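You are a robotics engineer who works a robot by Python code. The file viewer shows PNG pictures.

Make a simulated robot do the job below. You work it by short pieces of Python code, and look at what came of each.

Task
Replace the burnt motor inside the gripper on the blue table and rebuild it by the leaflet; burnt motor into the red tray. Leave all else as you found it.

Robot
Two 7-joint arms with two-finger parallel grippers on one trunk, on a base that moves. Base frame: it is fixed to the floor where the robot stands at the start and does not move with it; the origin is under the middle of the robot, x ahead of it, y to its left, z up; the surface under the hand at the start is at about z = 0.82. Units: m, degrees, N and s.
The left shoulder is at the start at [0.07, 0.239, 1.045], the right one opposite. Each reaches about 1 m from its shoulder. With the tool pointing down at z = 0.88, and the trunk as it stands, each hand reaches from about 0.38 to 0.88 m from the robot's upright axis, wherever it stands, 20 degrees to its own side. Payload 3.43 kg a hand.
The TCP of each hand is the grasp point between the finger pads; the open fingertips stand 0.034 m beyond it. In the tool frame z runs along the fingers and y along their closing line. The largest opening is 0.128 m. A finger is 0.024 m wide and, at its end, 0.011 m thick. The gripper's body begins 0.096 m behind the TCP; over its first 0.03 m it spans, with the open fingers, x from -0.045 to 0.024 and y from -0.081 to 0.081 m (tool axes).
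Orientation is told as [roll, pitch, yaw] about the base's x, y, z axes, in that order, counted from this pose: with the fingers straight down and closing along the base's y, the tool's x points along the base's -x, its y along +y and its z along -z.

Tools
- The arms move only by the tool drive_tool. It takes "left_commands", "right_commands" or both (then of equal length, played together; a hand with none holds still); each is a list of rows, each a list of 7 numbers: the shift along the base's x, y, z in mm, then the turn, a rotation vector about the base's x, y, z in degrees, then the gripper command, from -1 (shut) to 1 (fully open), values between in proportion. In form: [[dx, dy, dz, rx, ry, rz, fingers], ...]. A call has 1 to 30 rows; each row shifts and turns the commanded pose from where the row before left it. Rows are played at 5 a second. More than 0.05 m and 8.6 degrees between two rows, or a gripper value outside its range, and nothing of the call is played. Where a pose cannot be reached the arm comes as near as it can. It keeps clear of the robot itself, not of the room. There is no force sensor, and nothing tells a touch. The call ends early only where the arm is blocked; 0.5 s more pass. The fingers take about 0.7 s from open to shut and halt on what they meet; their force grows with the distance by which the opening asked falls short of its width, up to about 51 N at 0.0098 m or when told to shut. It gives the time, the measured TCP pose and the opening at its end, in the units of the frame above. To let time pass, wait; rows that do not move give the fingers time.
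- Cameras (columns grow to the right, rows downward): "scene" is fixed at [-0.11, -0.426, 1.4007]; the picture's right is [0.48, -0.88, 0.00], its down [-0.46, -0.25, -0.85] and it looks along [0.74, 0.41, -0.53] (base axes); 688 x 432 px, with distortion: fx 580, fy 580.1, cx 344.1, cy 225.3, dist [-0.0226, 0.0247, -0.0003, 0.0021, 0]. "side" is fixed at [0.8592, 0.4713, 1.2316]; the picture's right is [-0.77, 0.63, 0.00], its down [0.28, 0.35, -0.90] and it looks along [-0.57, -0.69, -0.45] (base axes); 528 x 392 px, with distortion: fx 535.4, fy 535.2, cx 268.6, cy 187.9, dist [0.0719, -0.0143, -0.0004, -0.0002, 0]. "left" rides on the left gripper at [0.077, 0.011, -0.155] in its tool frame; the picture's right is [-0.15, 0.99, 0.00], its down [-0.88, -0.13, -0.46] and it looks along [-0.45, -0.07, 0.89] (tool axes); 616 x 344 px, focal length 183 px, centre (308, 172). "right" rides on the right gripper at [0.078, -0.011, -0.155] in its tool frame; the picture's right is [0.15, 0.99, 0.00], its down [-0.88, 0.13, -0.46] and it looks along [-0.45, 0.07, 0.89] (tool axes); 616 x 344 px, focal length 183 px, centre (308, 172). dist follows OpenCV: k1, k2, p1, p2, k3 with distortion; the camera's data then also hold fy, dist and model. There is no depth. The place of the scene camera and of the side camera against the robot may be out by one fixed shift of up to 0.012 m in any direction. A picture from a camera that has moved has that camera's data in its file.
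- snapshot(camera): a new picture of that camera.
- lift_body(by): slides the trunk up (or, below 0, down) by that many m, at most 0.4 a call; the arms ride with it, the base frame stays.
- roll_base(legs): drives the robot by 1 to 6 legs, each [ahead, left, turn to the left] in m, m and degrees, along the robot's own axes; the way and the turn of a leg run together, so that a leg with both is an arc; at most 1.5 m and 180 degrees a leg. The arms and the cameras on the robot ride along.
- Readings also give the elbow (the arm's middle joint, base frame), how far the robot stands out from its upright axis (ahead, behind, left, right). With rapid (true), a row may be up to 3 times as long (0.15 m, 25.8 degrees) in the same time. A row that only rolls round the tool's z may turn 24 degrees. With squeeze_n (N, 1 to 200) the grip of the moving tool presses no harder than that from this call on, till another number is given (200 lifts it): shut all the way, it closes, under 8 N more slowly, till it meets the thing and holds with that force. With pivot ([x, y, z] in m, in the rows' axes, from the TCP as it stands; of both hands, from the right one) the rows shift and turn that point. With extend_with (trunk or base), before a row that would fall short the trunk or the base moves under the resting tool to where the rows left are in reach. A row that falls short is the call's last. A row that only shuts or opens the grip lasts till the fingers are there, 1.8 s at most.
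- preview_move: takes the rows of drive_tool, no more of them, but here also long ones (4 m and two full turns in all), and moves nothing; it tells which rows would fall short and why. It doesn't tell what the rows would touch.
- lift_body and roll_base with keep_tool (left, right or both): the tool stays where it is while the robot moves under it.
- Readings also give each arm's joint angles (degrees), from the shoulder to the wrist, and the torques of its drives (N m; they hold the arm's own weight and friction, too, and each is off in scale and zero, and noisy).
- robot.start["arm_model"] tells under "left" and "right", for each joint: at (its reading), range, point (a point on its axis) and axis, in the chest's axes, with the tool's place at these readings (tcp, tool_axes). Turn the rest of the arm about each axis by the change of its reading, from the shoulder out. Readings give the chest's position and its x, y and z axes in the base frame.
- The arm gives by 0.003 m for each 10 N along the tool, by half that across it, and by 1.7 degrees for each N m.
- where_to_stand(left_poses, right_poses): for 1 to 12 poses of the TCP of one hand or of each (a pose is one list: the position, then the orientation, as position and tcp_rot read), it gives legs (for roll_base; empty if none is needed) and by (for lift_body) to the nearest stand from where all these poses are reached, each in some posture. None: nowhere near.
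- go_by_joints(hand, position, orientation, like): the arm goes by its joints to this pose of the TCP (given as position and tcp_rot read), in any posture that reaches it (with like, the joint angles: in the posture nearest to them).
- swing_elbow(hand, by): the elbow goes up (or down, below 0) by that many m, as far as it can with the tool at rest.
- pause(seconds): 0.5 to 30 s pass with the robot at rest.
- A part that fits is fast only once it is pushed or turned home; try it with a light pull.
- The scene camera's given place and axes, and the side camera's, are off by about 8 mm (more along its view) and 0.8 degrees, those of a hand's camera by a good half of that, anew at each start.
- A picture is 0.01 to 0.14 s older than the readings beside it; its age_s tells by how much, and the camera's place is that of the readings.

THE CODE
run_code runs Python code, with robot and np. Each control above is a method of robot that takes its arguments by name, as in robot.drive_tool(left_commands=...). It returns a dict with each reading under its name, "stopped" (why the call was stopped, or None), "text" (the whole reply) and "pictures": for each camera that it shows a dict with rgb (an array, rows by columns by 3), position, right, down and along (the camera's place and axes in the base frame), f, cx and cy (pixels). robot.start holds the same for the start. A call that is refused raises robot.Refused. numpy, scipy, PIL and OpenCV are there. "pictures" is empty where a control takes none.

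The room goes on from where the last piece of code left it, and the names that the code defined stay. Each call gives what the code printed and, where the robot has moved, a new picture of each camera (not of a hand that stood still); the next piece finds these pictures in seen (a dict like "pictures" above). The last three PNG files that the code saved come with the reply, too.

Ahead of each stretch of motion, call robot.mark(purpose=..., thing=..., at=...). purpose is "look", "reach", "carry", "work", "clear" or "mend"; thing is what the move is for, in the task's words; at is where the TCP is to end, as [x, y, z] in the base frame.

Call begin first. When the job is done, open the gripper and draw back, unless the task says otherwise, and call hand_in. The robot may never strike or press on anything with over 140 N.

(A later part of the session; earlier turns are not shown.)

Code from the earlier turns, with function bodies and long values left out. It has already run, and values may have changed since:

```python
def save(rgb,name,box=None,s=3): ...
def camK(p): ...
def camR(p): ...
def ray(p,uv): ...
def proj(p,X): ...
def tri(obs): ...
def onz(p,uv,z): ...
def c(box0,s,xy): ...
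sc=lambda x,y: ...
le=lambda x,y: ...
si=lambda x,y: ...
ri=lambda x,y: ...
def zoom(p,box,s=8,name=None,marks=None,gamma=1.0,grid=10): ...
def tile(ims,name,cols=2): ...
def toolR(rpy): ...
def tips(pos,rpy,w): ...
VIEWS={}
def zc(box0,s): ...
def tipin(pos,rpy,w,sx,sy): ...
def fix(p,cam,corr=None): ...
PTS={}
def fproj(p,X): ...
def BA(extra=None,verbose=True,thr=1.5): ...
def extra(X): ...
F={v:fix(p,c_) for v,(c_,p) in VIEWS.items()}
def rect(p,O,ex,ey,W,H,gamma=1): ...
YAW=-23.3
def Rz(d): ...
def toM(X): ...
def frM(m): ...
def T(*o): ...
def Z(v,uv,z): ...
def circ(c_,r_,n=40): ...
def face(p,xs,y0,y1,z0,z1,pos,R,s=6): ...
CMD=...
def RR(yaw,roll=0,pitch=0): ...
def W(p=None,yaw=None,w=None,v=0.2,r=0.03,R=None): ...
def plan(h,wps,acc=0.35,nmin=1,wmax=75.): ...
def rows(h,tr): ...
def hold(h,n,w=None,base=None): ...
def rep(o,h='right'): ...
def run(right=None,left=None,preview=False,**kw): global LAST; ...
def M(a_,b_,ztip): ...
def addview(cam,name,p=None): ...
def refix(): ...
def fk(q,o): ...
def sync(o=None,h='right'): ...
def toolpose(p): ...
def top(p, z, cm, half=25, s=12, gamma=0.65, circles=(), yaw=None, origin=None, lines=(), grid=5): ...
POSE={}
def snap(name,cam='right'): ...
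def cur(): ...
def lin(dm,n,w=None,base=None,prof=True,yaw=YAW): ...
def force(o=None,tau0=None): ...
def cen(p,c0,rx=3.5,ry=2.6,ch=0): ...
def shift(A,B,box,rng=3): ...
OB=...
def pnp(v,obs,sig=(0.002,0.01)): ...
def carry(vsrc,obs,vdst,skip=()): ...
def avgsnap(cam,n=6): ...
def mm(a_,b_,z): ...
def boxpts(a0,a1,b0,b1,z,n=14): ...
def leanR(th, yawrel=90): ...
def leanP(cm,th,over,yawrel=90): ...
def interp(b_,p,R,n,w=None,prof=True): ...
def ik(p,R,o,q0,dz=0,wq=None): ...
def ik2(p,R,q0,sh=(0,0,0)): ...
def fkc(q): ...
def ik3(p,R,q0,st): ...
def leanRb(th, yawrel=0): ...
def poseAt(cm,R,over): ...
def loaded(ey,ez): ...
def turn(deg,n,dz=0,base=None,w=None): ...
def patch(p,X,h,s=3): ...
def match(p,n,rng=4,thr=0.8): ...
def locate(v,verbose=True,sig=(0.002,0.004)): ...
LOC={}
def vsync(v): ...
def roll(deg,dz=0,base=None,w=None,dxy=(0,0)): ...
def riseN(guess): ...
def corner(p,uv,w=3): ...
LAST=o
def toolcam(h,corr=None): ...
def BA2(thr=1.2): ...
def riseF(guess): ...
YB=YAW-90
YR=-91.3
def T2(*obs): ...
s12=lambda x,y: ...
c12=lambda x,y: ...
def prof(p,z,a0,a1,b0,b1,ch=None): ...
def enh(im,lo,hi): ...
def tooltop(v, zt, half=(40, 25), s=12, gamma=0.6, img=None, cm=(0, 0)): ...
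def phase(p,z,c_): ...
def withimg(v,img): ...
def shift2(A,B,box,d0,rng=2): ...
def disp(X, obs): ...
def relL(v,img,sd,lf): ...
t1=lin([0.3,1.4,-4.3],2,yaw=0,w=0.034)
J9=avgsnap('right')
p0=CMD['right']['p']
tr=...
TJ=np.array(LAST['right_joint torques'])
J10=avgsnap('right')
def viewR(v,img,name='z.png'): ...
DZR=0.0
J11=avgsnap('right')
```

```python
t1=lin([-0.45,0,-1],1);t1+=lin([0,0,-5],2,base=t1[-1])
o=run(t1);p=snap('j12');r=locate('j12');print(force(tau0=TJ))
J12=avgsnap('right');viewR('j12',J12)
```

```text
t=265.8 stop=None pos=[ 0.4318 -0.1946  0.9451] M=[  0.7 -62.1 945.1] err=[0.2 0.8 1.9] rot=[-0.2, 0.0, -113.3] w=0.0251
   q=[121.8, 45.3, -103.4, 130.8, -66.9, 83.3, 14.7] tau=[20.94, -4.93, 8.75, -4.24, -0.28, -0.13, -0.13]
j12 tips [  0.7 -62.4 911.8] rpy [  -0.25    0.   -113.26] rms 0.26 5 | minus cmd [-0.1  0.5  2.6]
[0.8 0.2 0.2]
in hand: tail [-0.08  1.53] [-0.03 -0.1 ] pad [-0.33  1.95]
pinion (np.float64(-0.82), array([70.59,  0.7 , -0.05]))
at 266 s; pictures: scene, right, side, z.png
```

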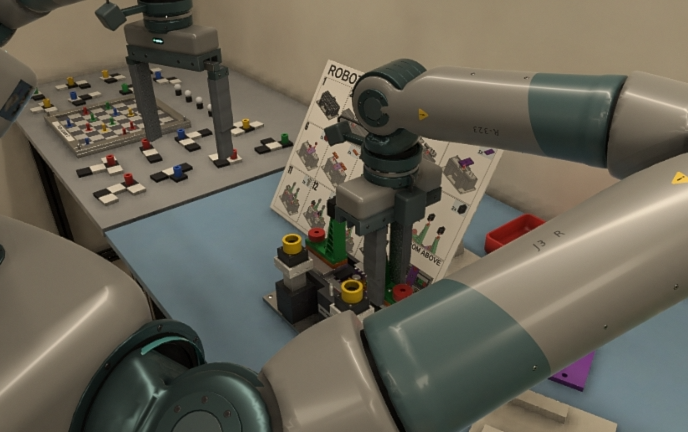

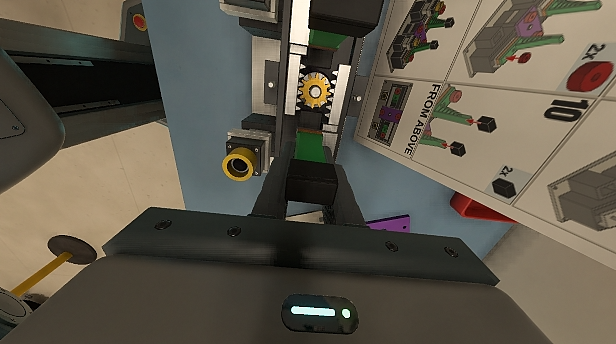

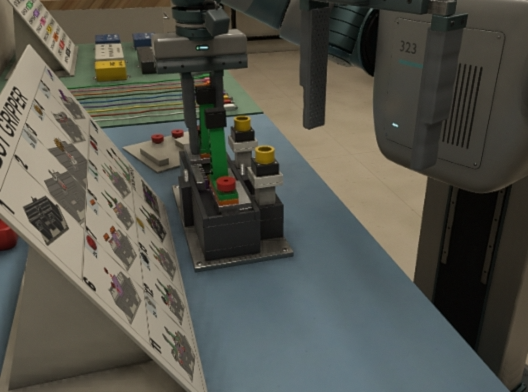

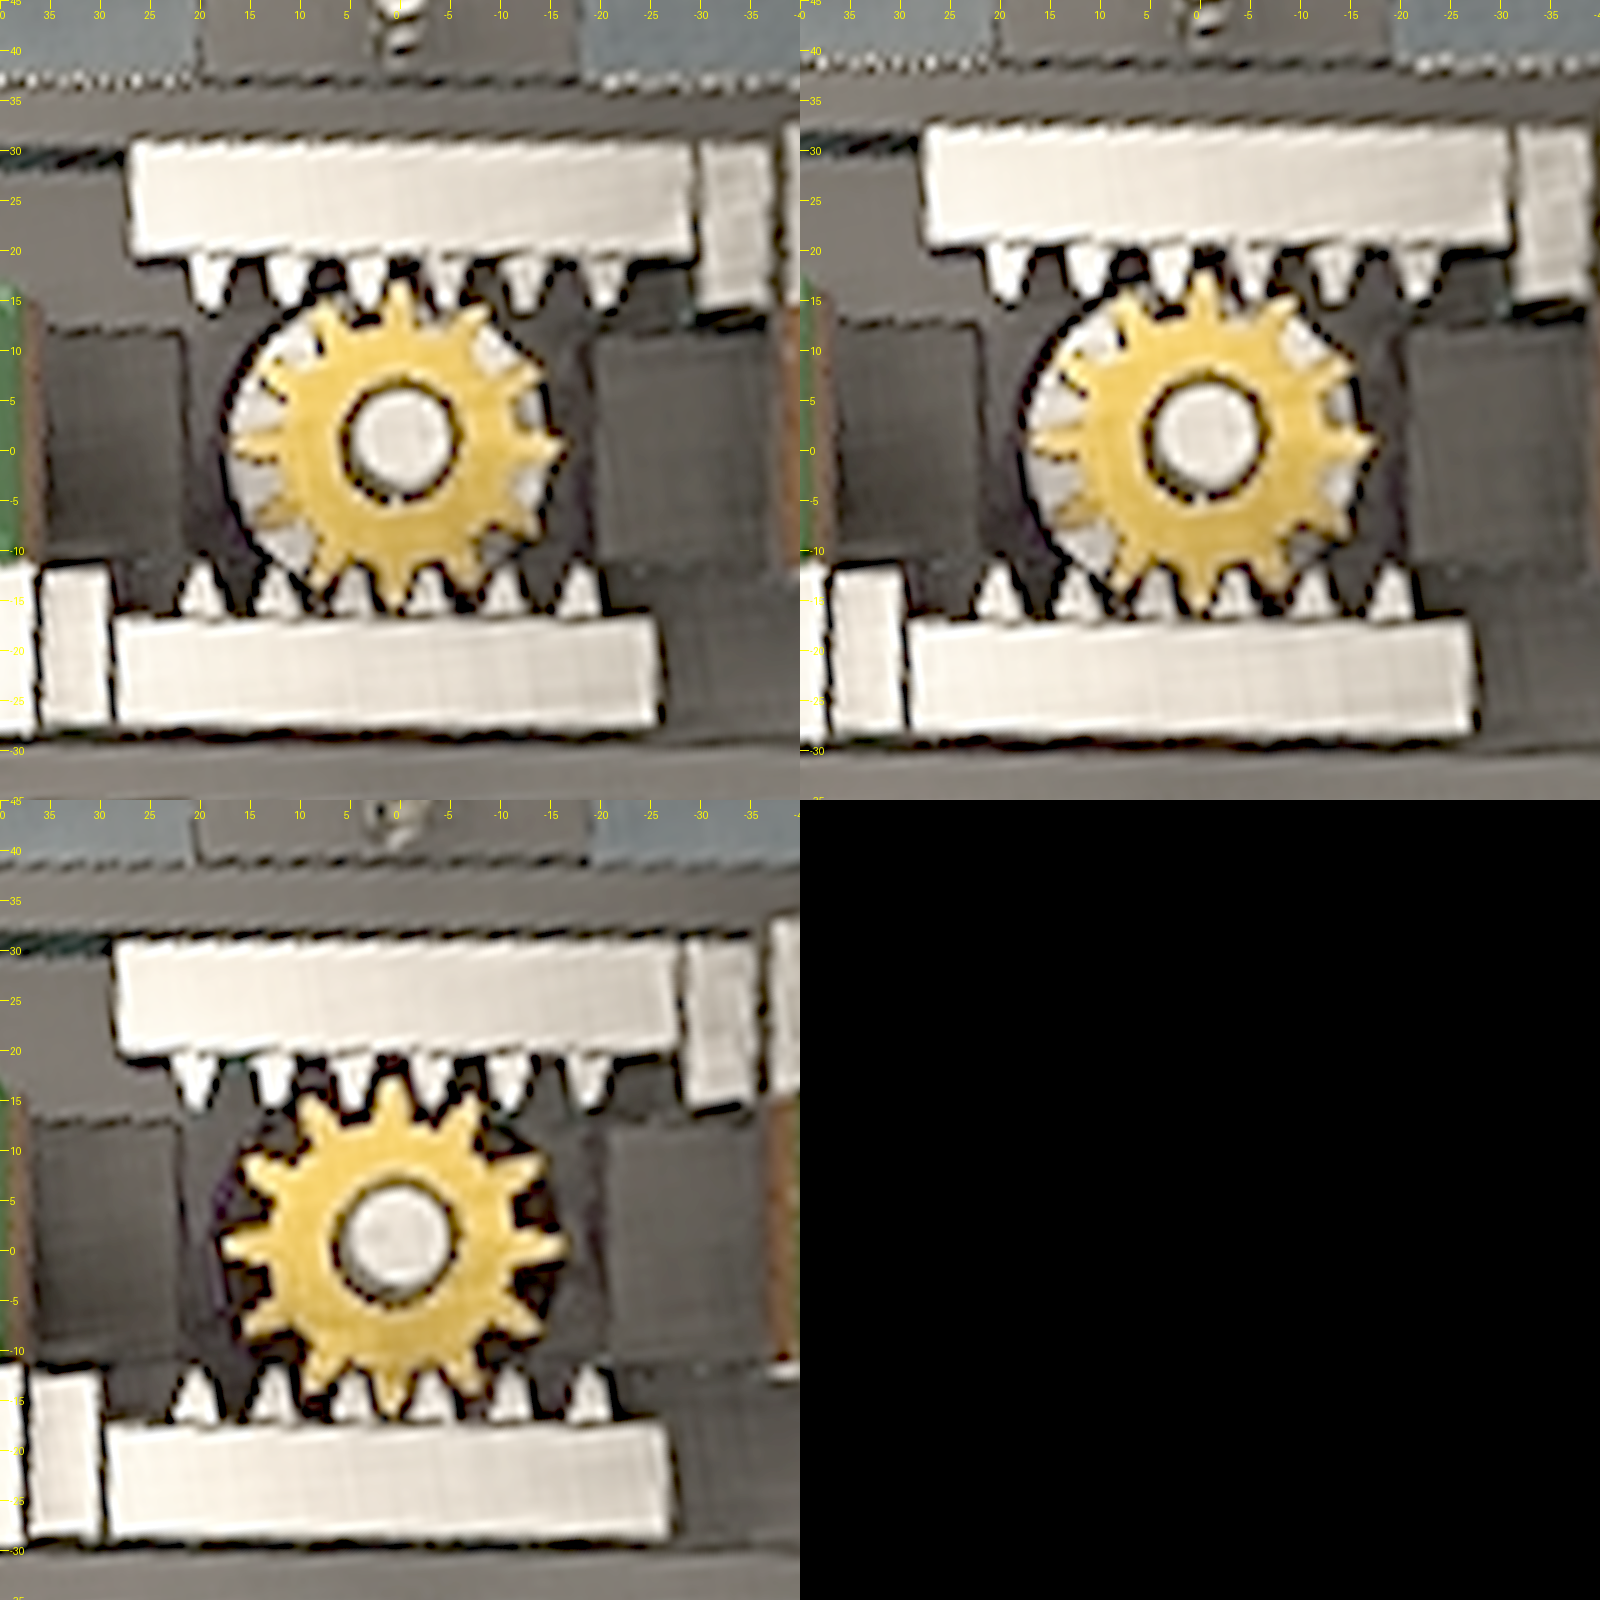

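```python
robot.mark(purpose='work',thing='right jaw: seat the rack',at=M(0.8,-61,904).tolist())
t1=lin([0,1.6,-6],3);t1+=lin([0,0,-6],2,base=t1[-1])
o=run(t1);p=snap('j13');r=locate('j13');print(force(tau0=TJ))
J13=avgsnap('right');viewR('j13',J13)
```

```text
t=267.1 stop=None pos=[ 0.432  -0.1928  0.9357] M=[  0.2 -60.3 935.7] err=[-0.2  1.1  4.5] rot=[0.1, 0.1, -113.2] w=0.0251
   q=[120.8, 45.2, -103.7, 131.2, -68.3, 82.6, 15.2] tau=[18.32, -3.66, 6.58, -3.31, -0.46, 0.11, -0.19]
j13 tips [  0.8 -60.5 903.4] rpy [  -0.17    0.08 -113.16] rms 0.28 5 | minus cmd [-0.   0.8  6.2]
[ 2.  -0.8 -7.1]
in hand: tail [-0.1   1.49] [-0.1  -0.13] pad [-0.45  1.93]
pinion (np.float64(0.15), array([68.8,  0.7,  0.2]))
at 267 s; pictures: scene, right, side, z.png
```

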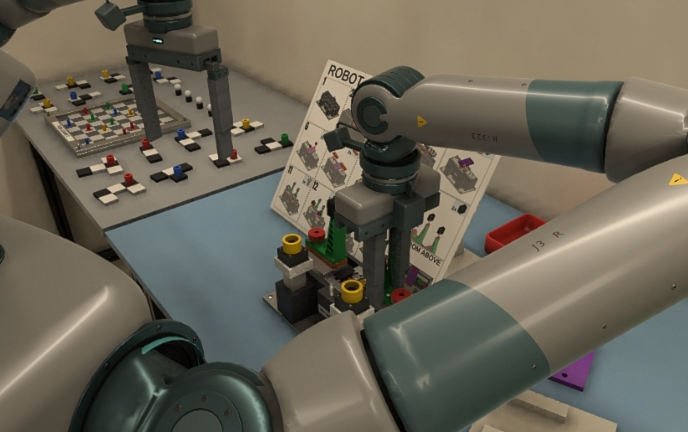

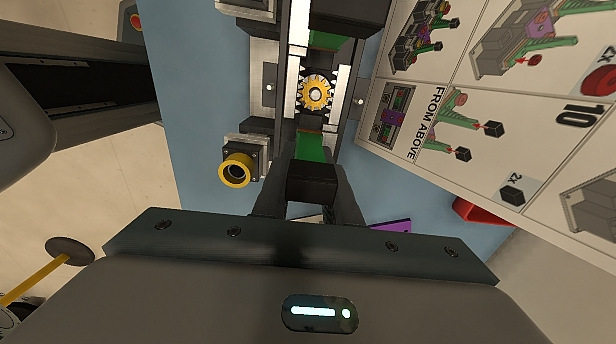

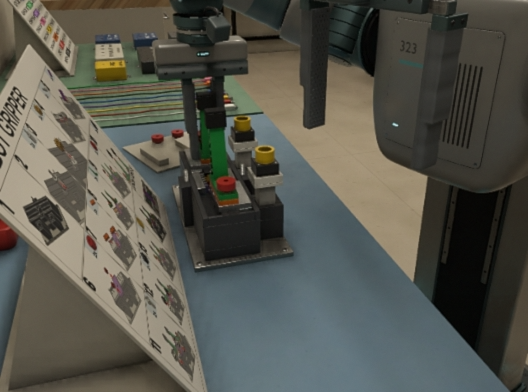

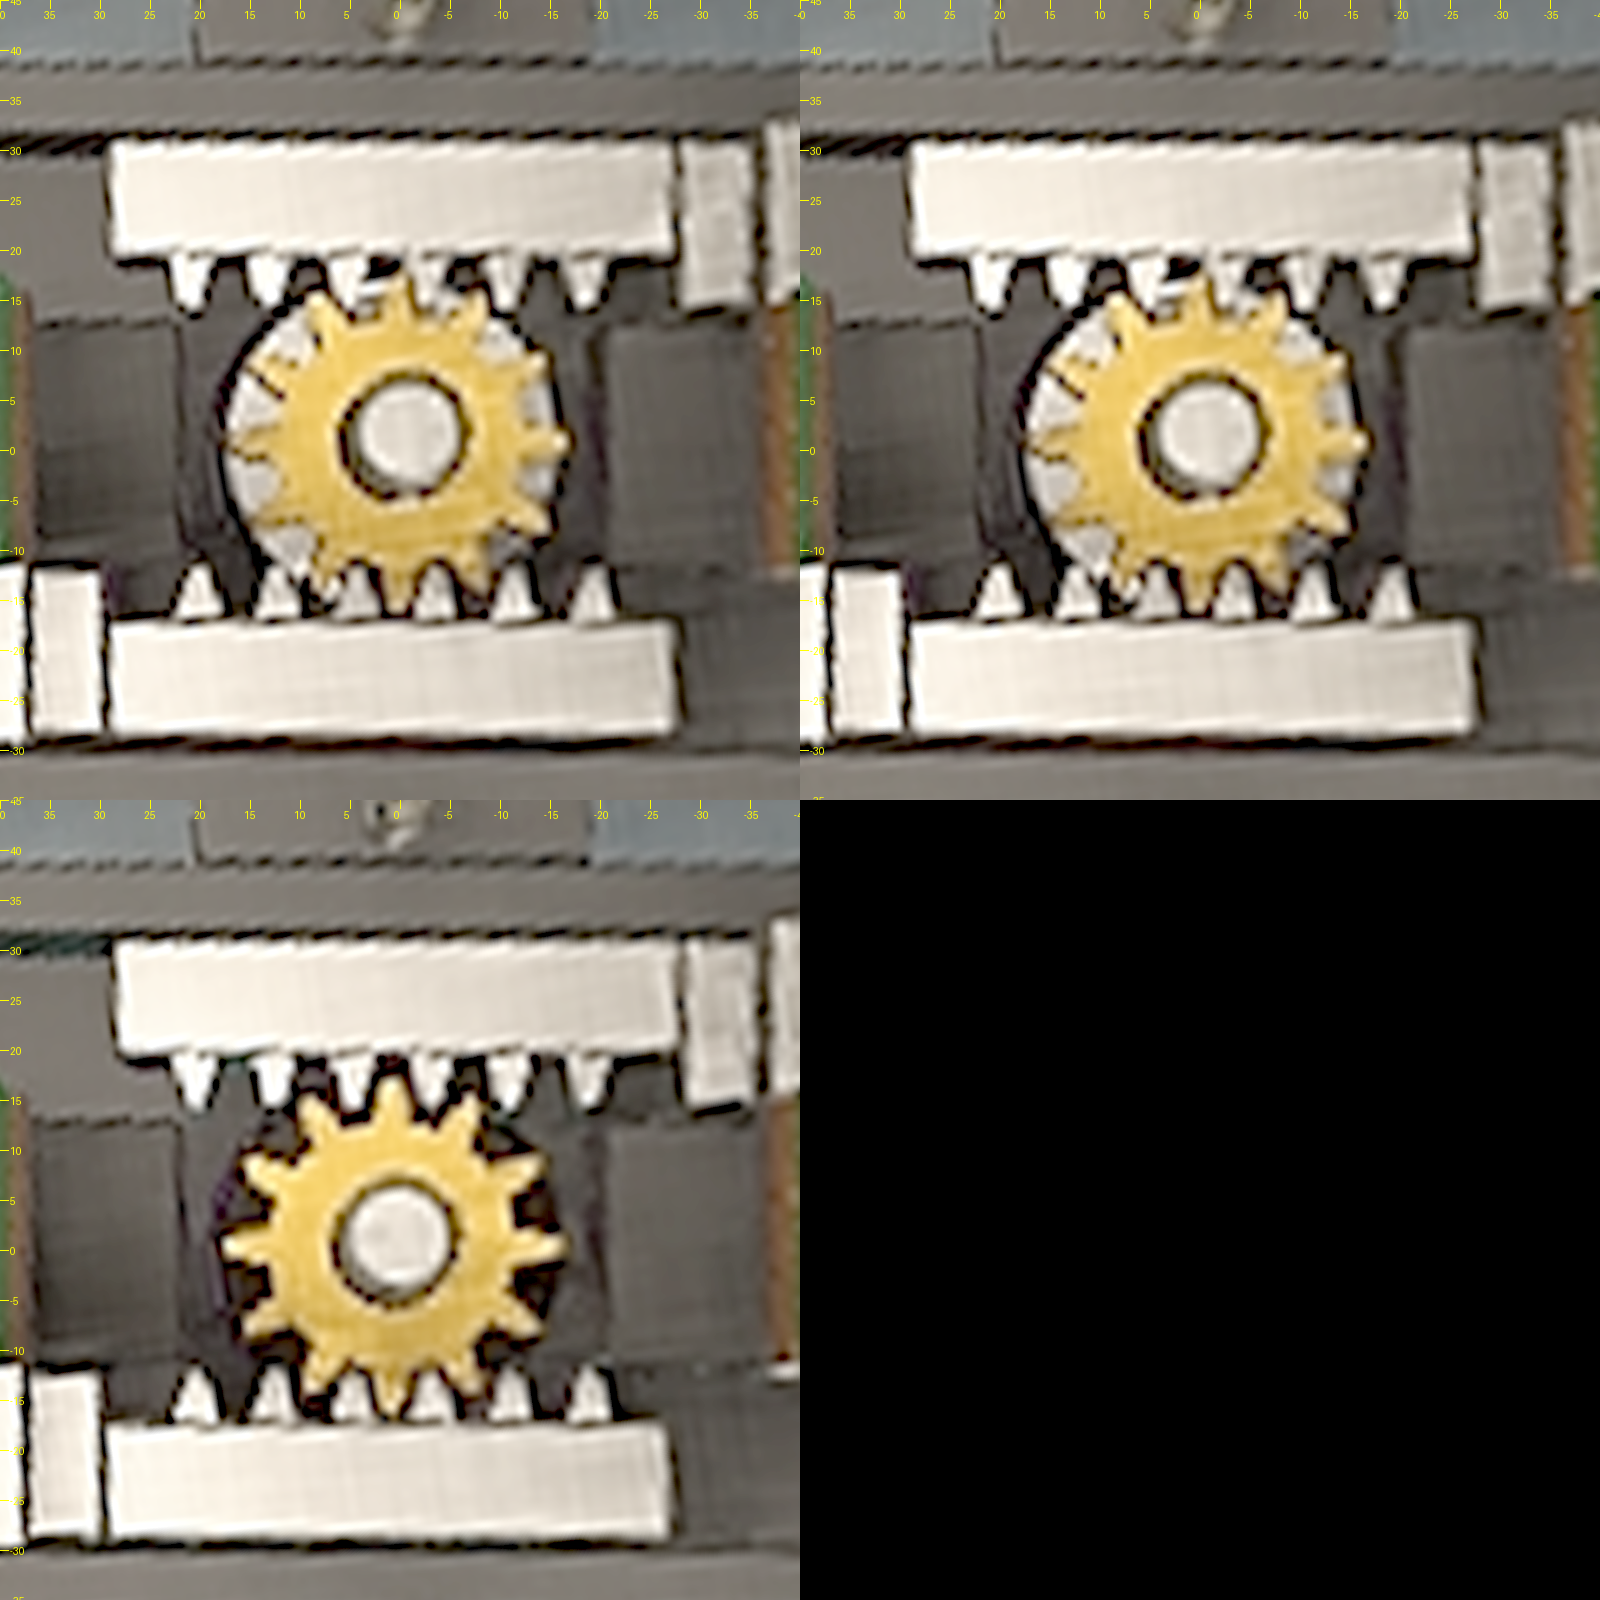

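```python
robot.mark(purpose='clear',thing='right jaw in the housing',at=M(0.8,-61,965).tolist())
t1=lin([0,0,3.5],1,w=0.023);t1+=hold('right',1,0.038,t1[-1])
o=run(t1);p=snap('j14');r=locate('j14');J14=avgsnap('right');viewR('j14',J14)
for v in ['b1','b2','b3','b4','b5','b6','b7','b8']:
    print(v,POSE[v]['p'].round(4),round(POSE[v]['w'],4),POSE[v]['R'].as_euler('xyz',degrees=True).round(1),toolpose(VIEWS[v][1])[0].round(4),(toM(LOC[v][1])*1000-[0,0,34]).round(1) if v in LOC else '',LOC[v][2].round(2) if v in LOC else '')
tile([zoom(F[v],(240,115,370,195),6,gamma=0.7) for v in ['b1','b2','b3','b4','b6','b7']],'t.png',2)
```

```text
t=268.2 stop=None pos=[ 0.4328 -0.1943  0.9368] M=[  1.5 -61.4 936.8] err=[ 0.6 -0.4  2.1] rot=[0.0, 0.1, -113.2] w=0.0374
   q=[120.7, 45.3, -103.7, 131.3, -68.3, 82.7, 15.2] tau=[21.07, -4.69, 8.54, -3.03, 0.07, -0.08, -0.18]
j14 tips [  1.2 -61.1 902.5] rpy [  -0.15    0.08 -113.15] rms 0.25 5 | minus cmd [0.3 0.2 1.8]
in hand: tail [-0.25  0.62] [-0.28 -1.01] pad [-1.57  1.26]
pinion (np.float64(0.24), array([78.11,  0.7 ,  0.2 ]))
b1 [ 0.4565 -0.1369  0.949 ] 0.122 [   0.     0.  -113.3] [ 0.456  -0.1401  0.9491] [  0.5  -1.  915.5] [  -0.31    0.13 -112.84]
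b2 [ 0.4565 -0.1369  0.929 ] 0.0 [   0.     0.  -113.7] [ 0.4572 -0.1346  0.9299] [ -0.5   1.9 896. ] [  -0.29   -0.14 -113.4 ]
b3 [ 0.4565 -0.1369  0.936 ] 0.0 [   0.     0.  -113.7] [ 0.4566 -0.1347  0.9368] [ -0.5   2.2 901. ] [  -0.16   -0.09 -113.25]
b4 [ 0.3818 -0.4032  0.89  ] 0.0 [  0.    0.  -91.3] [ 0.3824 -0.4019  0.8896]  
b5 [ 0.527 -0.43   0.866] 0.0 [  0.    0.  -91.3] [ 0.5283 -0.4293  0.8659]  
b6 [ 0.527  -0.43    0.8555] 0.0 [  0.    0.  -91.3] [ 0.5282 -0.4296  0.8556]  
b7 [ 0.527 -0.43   0.853] 0.0 [  0.    0.  -91.3] [ 0.5284 -0.4286  0.8566]  
b8 [ 0.527  -0.43    0.8545] 0.116 [  0.    0.  -91.3] [ 0.5269 -0.4299  0.8552]
at 268 s; pictures: scene, right, side, z.png, t.png
```

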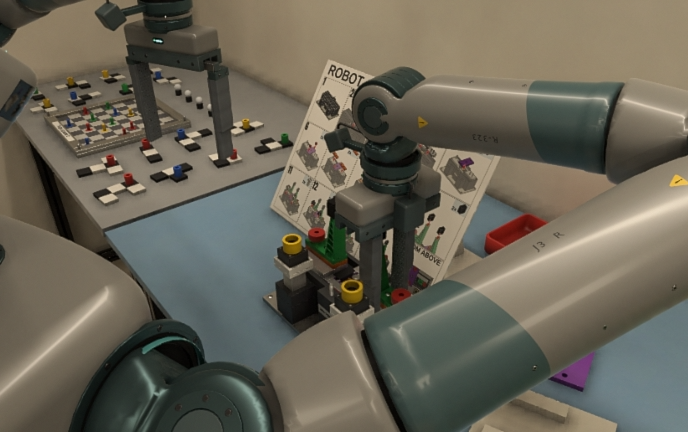

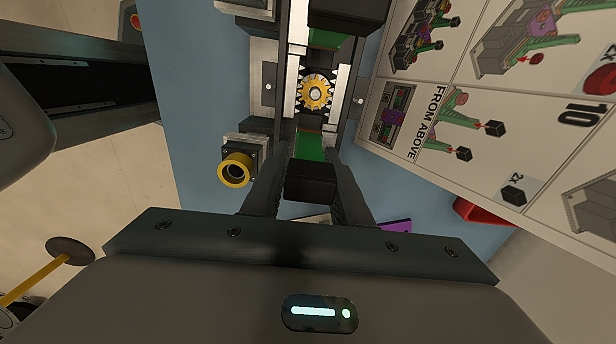

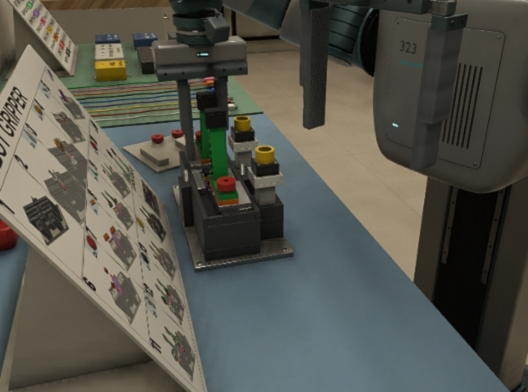

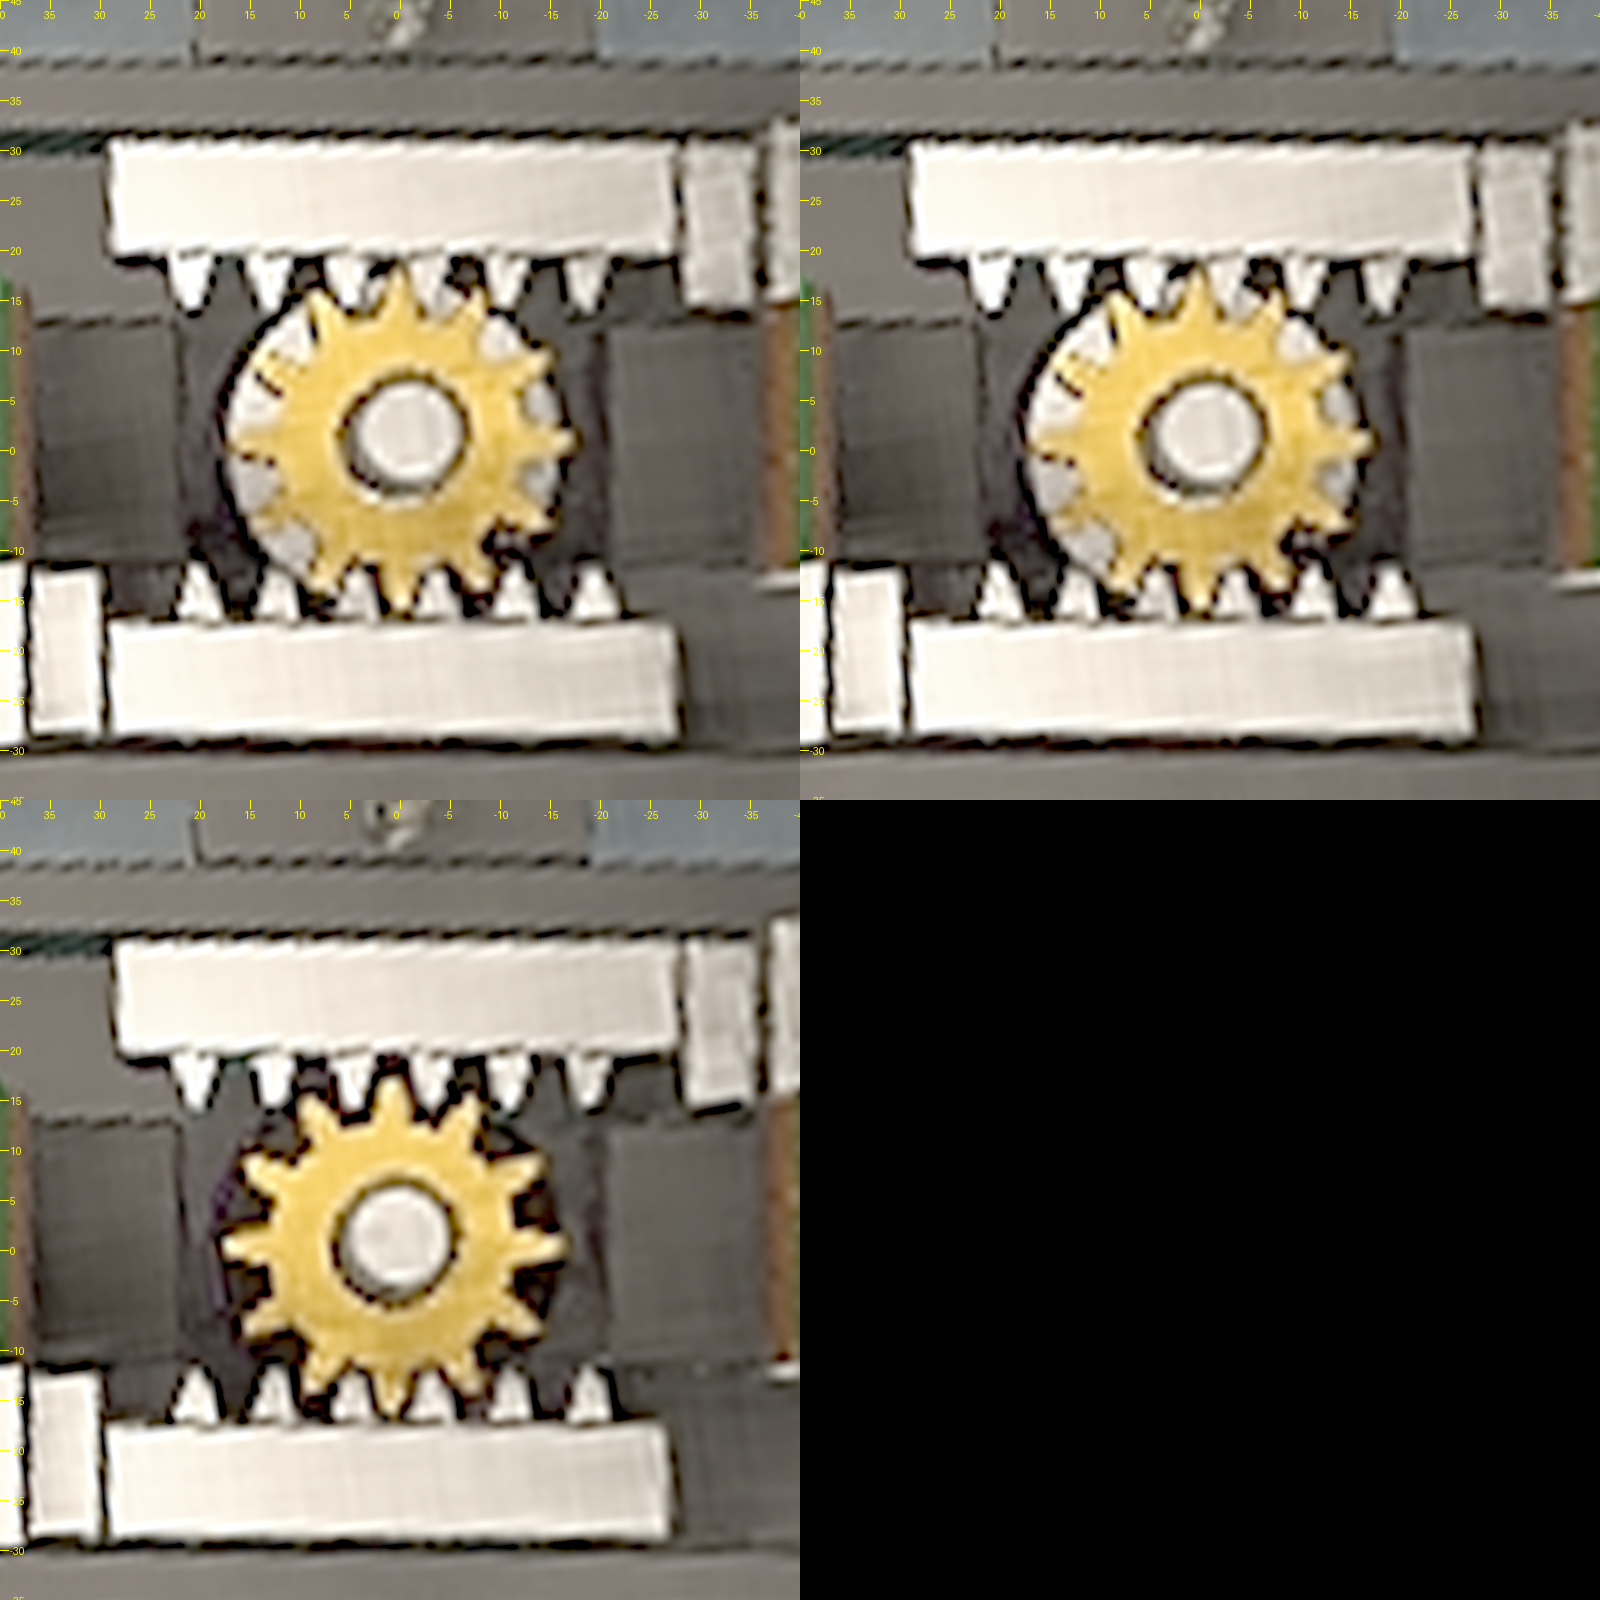

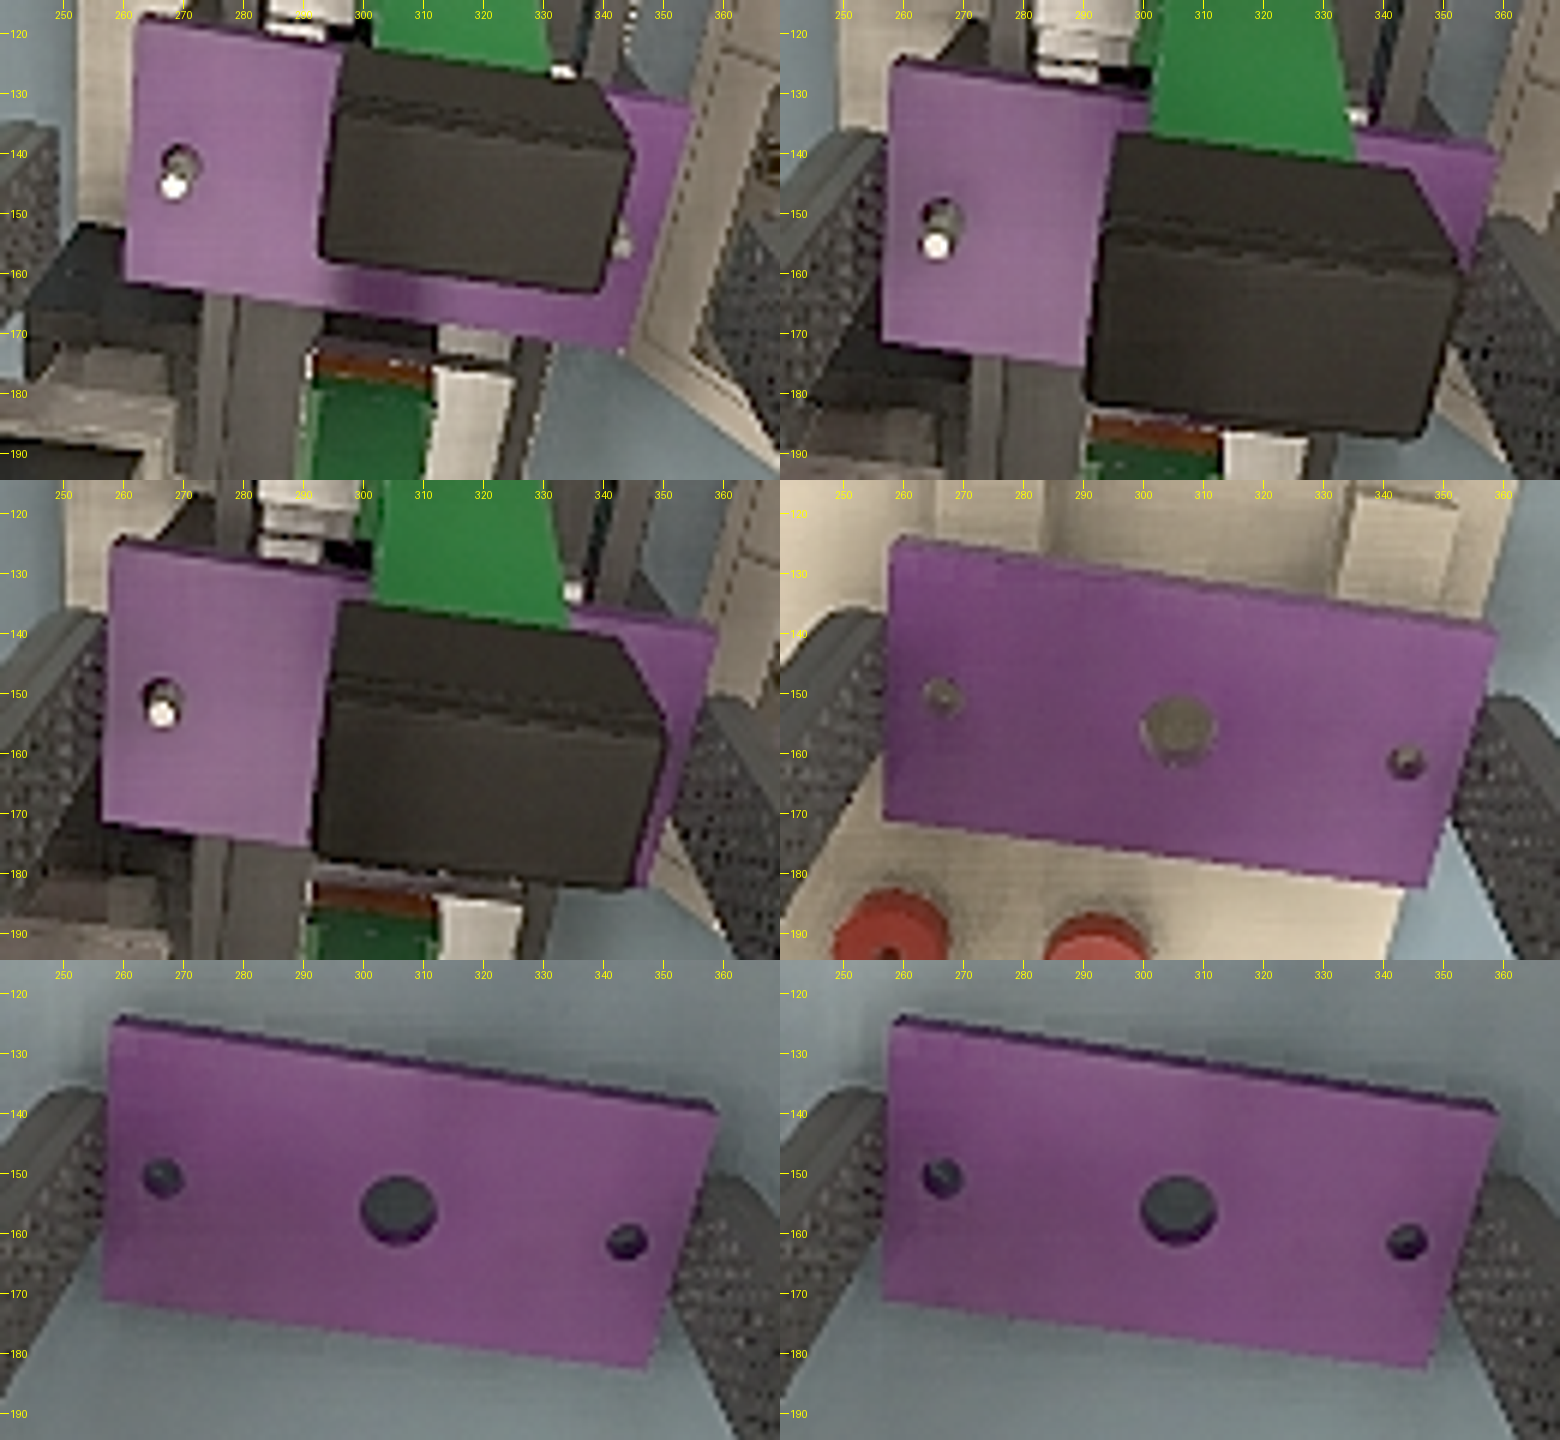

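```python
c0=cur();PB=np.array([0.527,-0.430,0.8575])
robot.mark(purpose='reach',thing='bridge',at=[0.527,-0.43,0.856])
tr=plan('right',[W(M(c0[0],c0[1]-1,975),YB,0.038,v=0.16,r=0.025),W(M(30,-130,975),YB,0.045,v=0.22,r=0.04),W([PB[0],PB[1],0.94],YR,0.118,v=0.22,r=0.04),W(PB,YR,0.118,v=0.1)])
for t in tr:
    if t['w']<0.046: t['w']=0.038
for t in tr: print(t['p'].round(3),(toM(t['p'])*1000-[0,0,34]).round(1),round(t['w'],4))
o=run(tr);p=snap('c1');print(toolpose(VIEWS['c1'][1])[0])
C1=avgsnap('right');SD16=avgsnap('side');LP16=avgsnap('left');SC16=avgsnap('scene')
for nm,b_ in [('near',(260,144,274,158)),('mid',(297,148,315,165)),('far',(337,155,350,168))]: print(nm,shift(F['b6'],C1,b_,5))
tile([zoom(C1,(240,115,370,195),6,gamma=0.7),zoom(F['b6'],(240,115,370,195),6,gamma=0.7)],'z.png',2)
```

```text
[ 0.432 -0.194  0.941] [  0.9 -61.4 906.9] 0.038
[ 0.432 -0.194  0.96 ] [  0.9 -61.6 925.6] 0.038
[ 0.432 -0.195  0.988] [  0.9 -62.2 954.4] 0.038
[ 0.432 -0.207  1.007] [  5.8 -73.8 972.9] 0.038
[ 0.432 -0.244  1.009] [  21.  -107.6  974.6] 0.038
[ 0.441 -0.282  1.002] [  44.2 -138.8  968. ] 0.0514
[ 0.46  -0.316  0.989] [  74.8 -162.7  954.6] 0.0666
[ 0.48  -0.35   0.974] [ 106.2 -185.7  940.3] 0.0818
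[ 0.5   -0.383  0.96 ] [ 137.6 -208.7  925.9] 0.0969
[ 0.516 -0.411  0.946] [ 163.4 -227.6  912. ] 0.1102
[ 0.523 -0.423  0.932] [ 174.6 -235.8  897.7] 0.118
[ 0.526 -0.428  0.917] [ 179.6 -239.4  883.2] 0.118
[ 0.527 -0.43   0.9  ] [ 181.3 -240.6  865.8] 0.118
[ 0.527 -0.43   0.881] [ 181.3 -240.6  846.9] 0.118
[ 0.527 -0.43   0.864] [ 181.3 -240.6  829.7] 0.118
[ 0.527 -0.43   0.858] [ 181.3 -240.6  823.5] 0.118
t=271.9 stop=None pos=[ 0.5297 -0.4291  0.8597] M=[ 183.4 -238.7  859.7] err=[2.7 0.9 2.2] rot=[-0.4, 0.1, -91.3] w=0.1181
   q=[110.4, 67.8, -107.5, 110.0, -82.3, 89.0, -47.7] tau=[18.91, -5.57, 9.97, -1.16, -0.04, -0.12, -0.19]
[ 0.5294 -0.4295  0.8609]
near [-0.81 -3.37]
mid [-1.51 -3.35]
far [-2.23 -3.29]
at 272 s; pictures: scene, right, side, z.png
```

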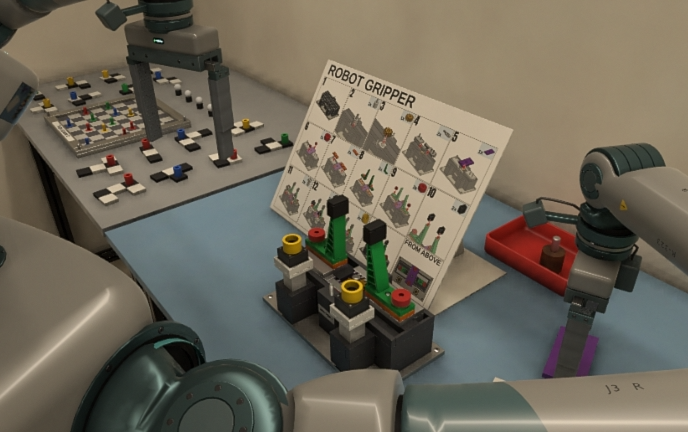

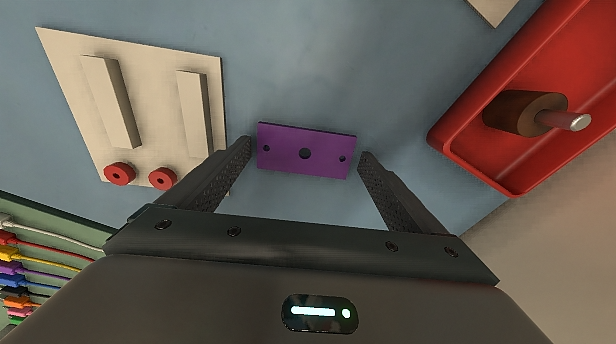

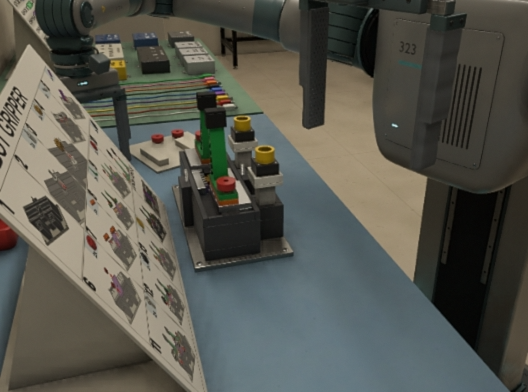

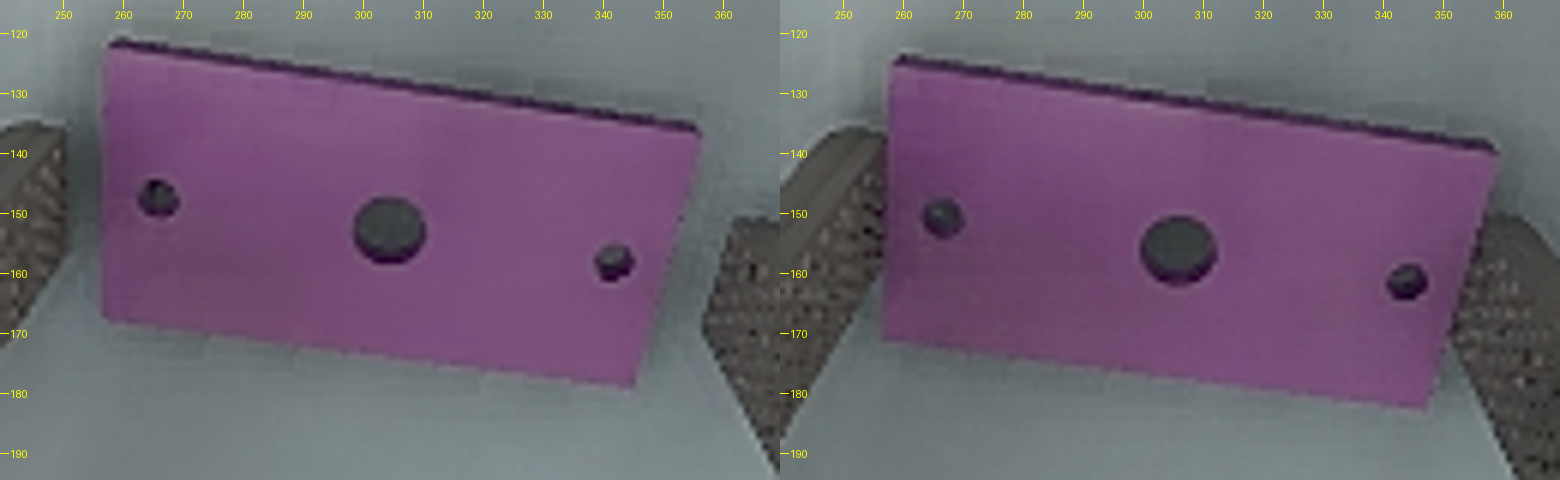

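```python
TC=np.array(LAST['right_joint torques'])
t1=lin([-1.2,1.3,-3.6],2,yaw=0,w=0.112)
o=run(t1);print(force(tau0=TC));o=run(hold('right',1,0.0));p=snap('c2');print(toolpose(VIEWS['c2'][1])[0])
C2=avgsnap('right')
for nm,b_ in [('near',(260,144,274,158)),('mid',(297,148,315,165)),('far',(337,155,350,168))]: print(nm,shift(F['b6'],C2,b_,3))
tile([zoom(C2,(240,115,370,195),6,gamma=0.7),zoom(F['b6'],(240,115,370,195),6,gamma=0.7)],'z.png',2)
```

```text
t=272.6 stop=None pos=[ 0.5285 -0.4275  0.8555] M=[ 181.7 -237.7  855.5] err=[2.7 1.2 1.6] rot=[0.1, 0.2, -91.3] w=0.1121
   q=[110.0, 68.3, -107.5, 110.9, -82.8, 88.2, -47.4] tau=[18.7, -5.38, 9.97, -1.13, -0.01, -0.1, -0.19]
[-0.1 -0.1 -0.2]
t=273.3 stop=None pos=[ 0.5287 -0.4275  0.8554] M=[ 181.8 -237.7  855.4] err=[2.9 1.2 1.5] rot=[0.1, 0.2, -91.3] w=0.1036
   q=[110.0, 68.2, -107.5, 110.8, -82.8, 88.1, -47.4] tau=[18.7, -5.05, 10.06, -1.07, -0.07, -0.07, -0.24]
[ 0.5268 -0.4285  0.8571]
near [-0.24  0.51]
mid [-0.1   0.31]
far [-0.12  0.2 ]
at 273 s; pictures: scene, right, side, z.png
```

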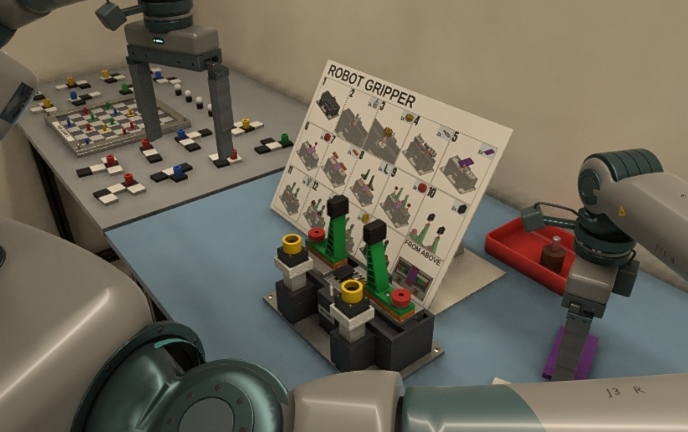

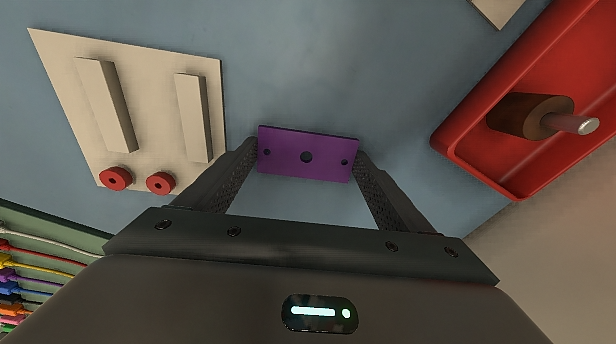

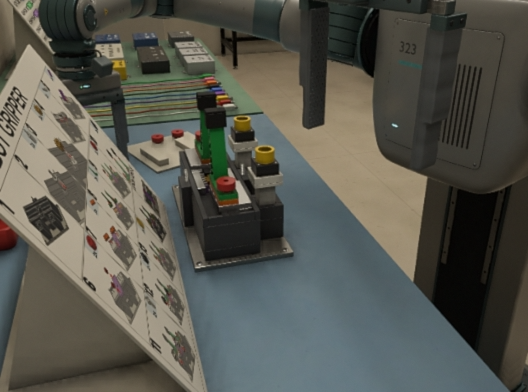

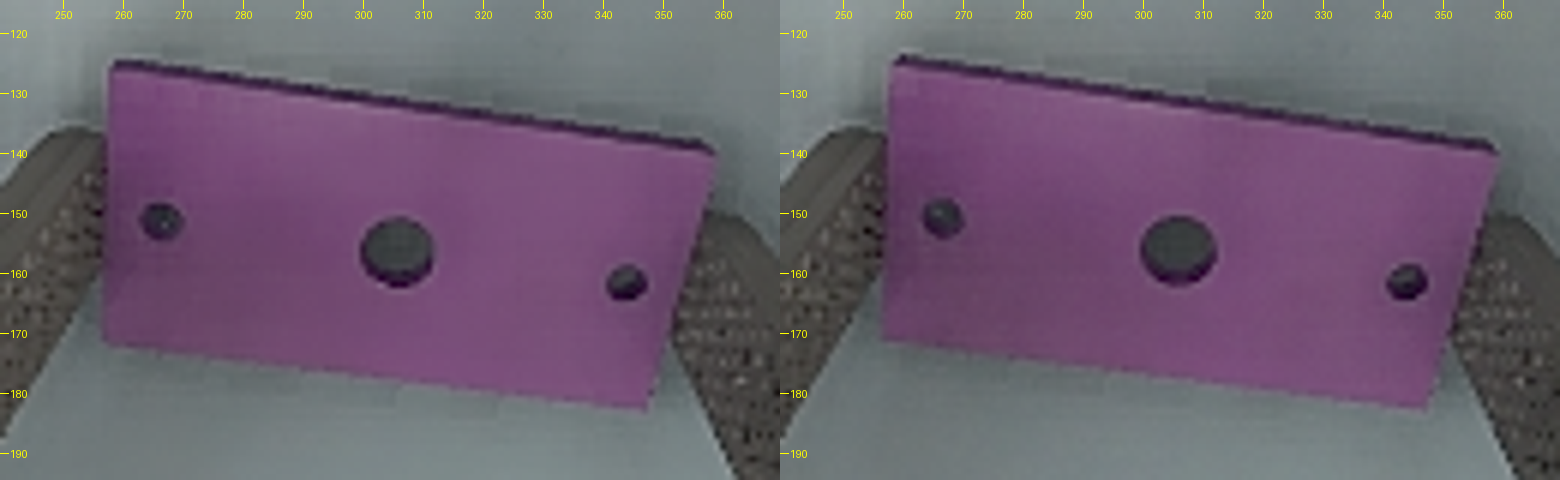

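```python
def inhand(v,uvs,zt,yaw):
    tp,Rt=toolpose(VIEWS[v][1]);out=[]
    for uv in uvs:
        o_,d_=ray(F[v],uv);ol=Rt.T@(o_-tp);dl=Rt.T@d_;X=ol+dl*((0.034-zt/1000)-ol[2])/dl[2];out.append(X[[1,0]]*1000)   # (a,b) in the hand
    return np.array(out).round(2)
HB=[cen(C2,c_,rx=r_,ry=r_,ch=0) for c_,r_ in[((266.3,151.5),4.6),((343.9,161.7),4.6)]];print(HB)
for zt in (3,4,5): print(zt,inhand('c2',[(266.3,151.4),(305.8,156.5),(343.8,161.6)],zt,0).tolist())
print([(n,(toM(PTS[n])*1000).round(2)) for n in('studN','studF')])
robot.mark(purpose='carry',thing='bridge: onto the two studs and the shaft',at=M(0.5,1.5,896).tolist())
p0=CMD['right']['p']
tr=plan('right',[W([p0[0],p0[1],0.93],YR,v=0.15,r=0.045),W(M(65,-130,1032),YB+4,v=0.22,r=0.04),W(M(0.3,1.3,1034),YB,v=0.2,r=0.016),W(M(0.3,1.3,960),YB,v=0.12,r=0),W(M(0.3,1.3,913),YB,v=0.09)])
print(run(tr,preview=True))
for t in tr: print(t['p'].round(3),(toM(t['p'])*1000-[0,0,34]).round(1),t['R'].as_euler('xyz',degrees=True)[2].round(1))
```

```text
[array([266.48, 151.43]), array([343.93, 161.94])]
3 [[-42.29, -1.76], [0.15, -1.84], [42.32, -2.15]]
4 [[-42.12, -1.35], [0.09, -1.42], [42.04, -1.73]]
5 [[-41.94, -0.93], [0.04, -1.0], [41.75, -1.31]]
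[('studN', array([-41.3,   0.8, 909.3])), ('studF', array([ 42.5,   0.6, 909.3]))]
every row is in reach
[ 0.526 -0.429  0.861] [ 179.6 -239.9  826.8] -91.3
[ 0.526 -0.429  0.881] [ 179.6 -239.9  847.3] -91.3
[ 0.525 -0.426  0.909] [ 177.6 -238.   875.5] -91.3
[ 0.521 -0.416  0.935] [ 170.  -230.6  901.2] -92.3
[ 0.51  -0.392  0.964] [ 151.2 -212.6  929.7] -95.8
[ 0.498 -0.362  0.992] [ 127.3 -189.8  958.1] -99.5
[ 0.485 -0.332  1.02 ] [ 103.5 -166.9  986.4] -103.3
[ 0.472 -0.301  1.048] [  79.7 -143.6 1014. ] -107.0
[ 0.464 -0.266  1.064] [  58.8 -115.2 1029.7] -109.7
[ 0.461 -0.228  1.067] [  40.9  -81.1 1032.7] -110.8
[ 0.459 -0.188  1.067] [  23.4  -45.7 1033.3] -111.9
[ 0.457 -0.151  1.068] [   7.   -12.4 1033.8] -112.9
[ 0.457 -0.137  1.057] [   0.5    0.9 1022.9] -113.3
[ 0.456 -0.136  1.034] [  0.3   1.3 999.6] -113.3
[ 0.456 -0.136  1.01 ] [  0.3   1.3 975.9] -113.3
[ 0.456 -0.136  0.989] [  0.3   1.3 954.8] -113.3
[ 0.456 -0.136  0.971] [  0.3   1.3 937. ] -113.3
[ 0.456 -0.136  0.954] [  0.3   1.3 919.9] -113.3
[ 0.456 -0.136  0.947] [  0.3   1.3 913. ] -113.3
at 273 s; pictures: scene, side
```

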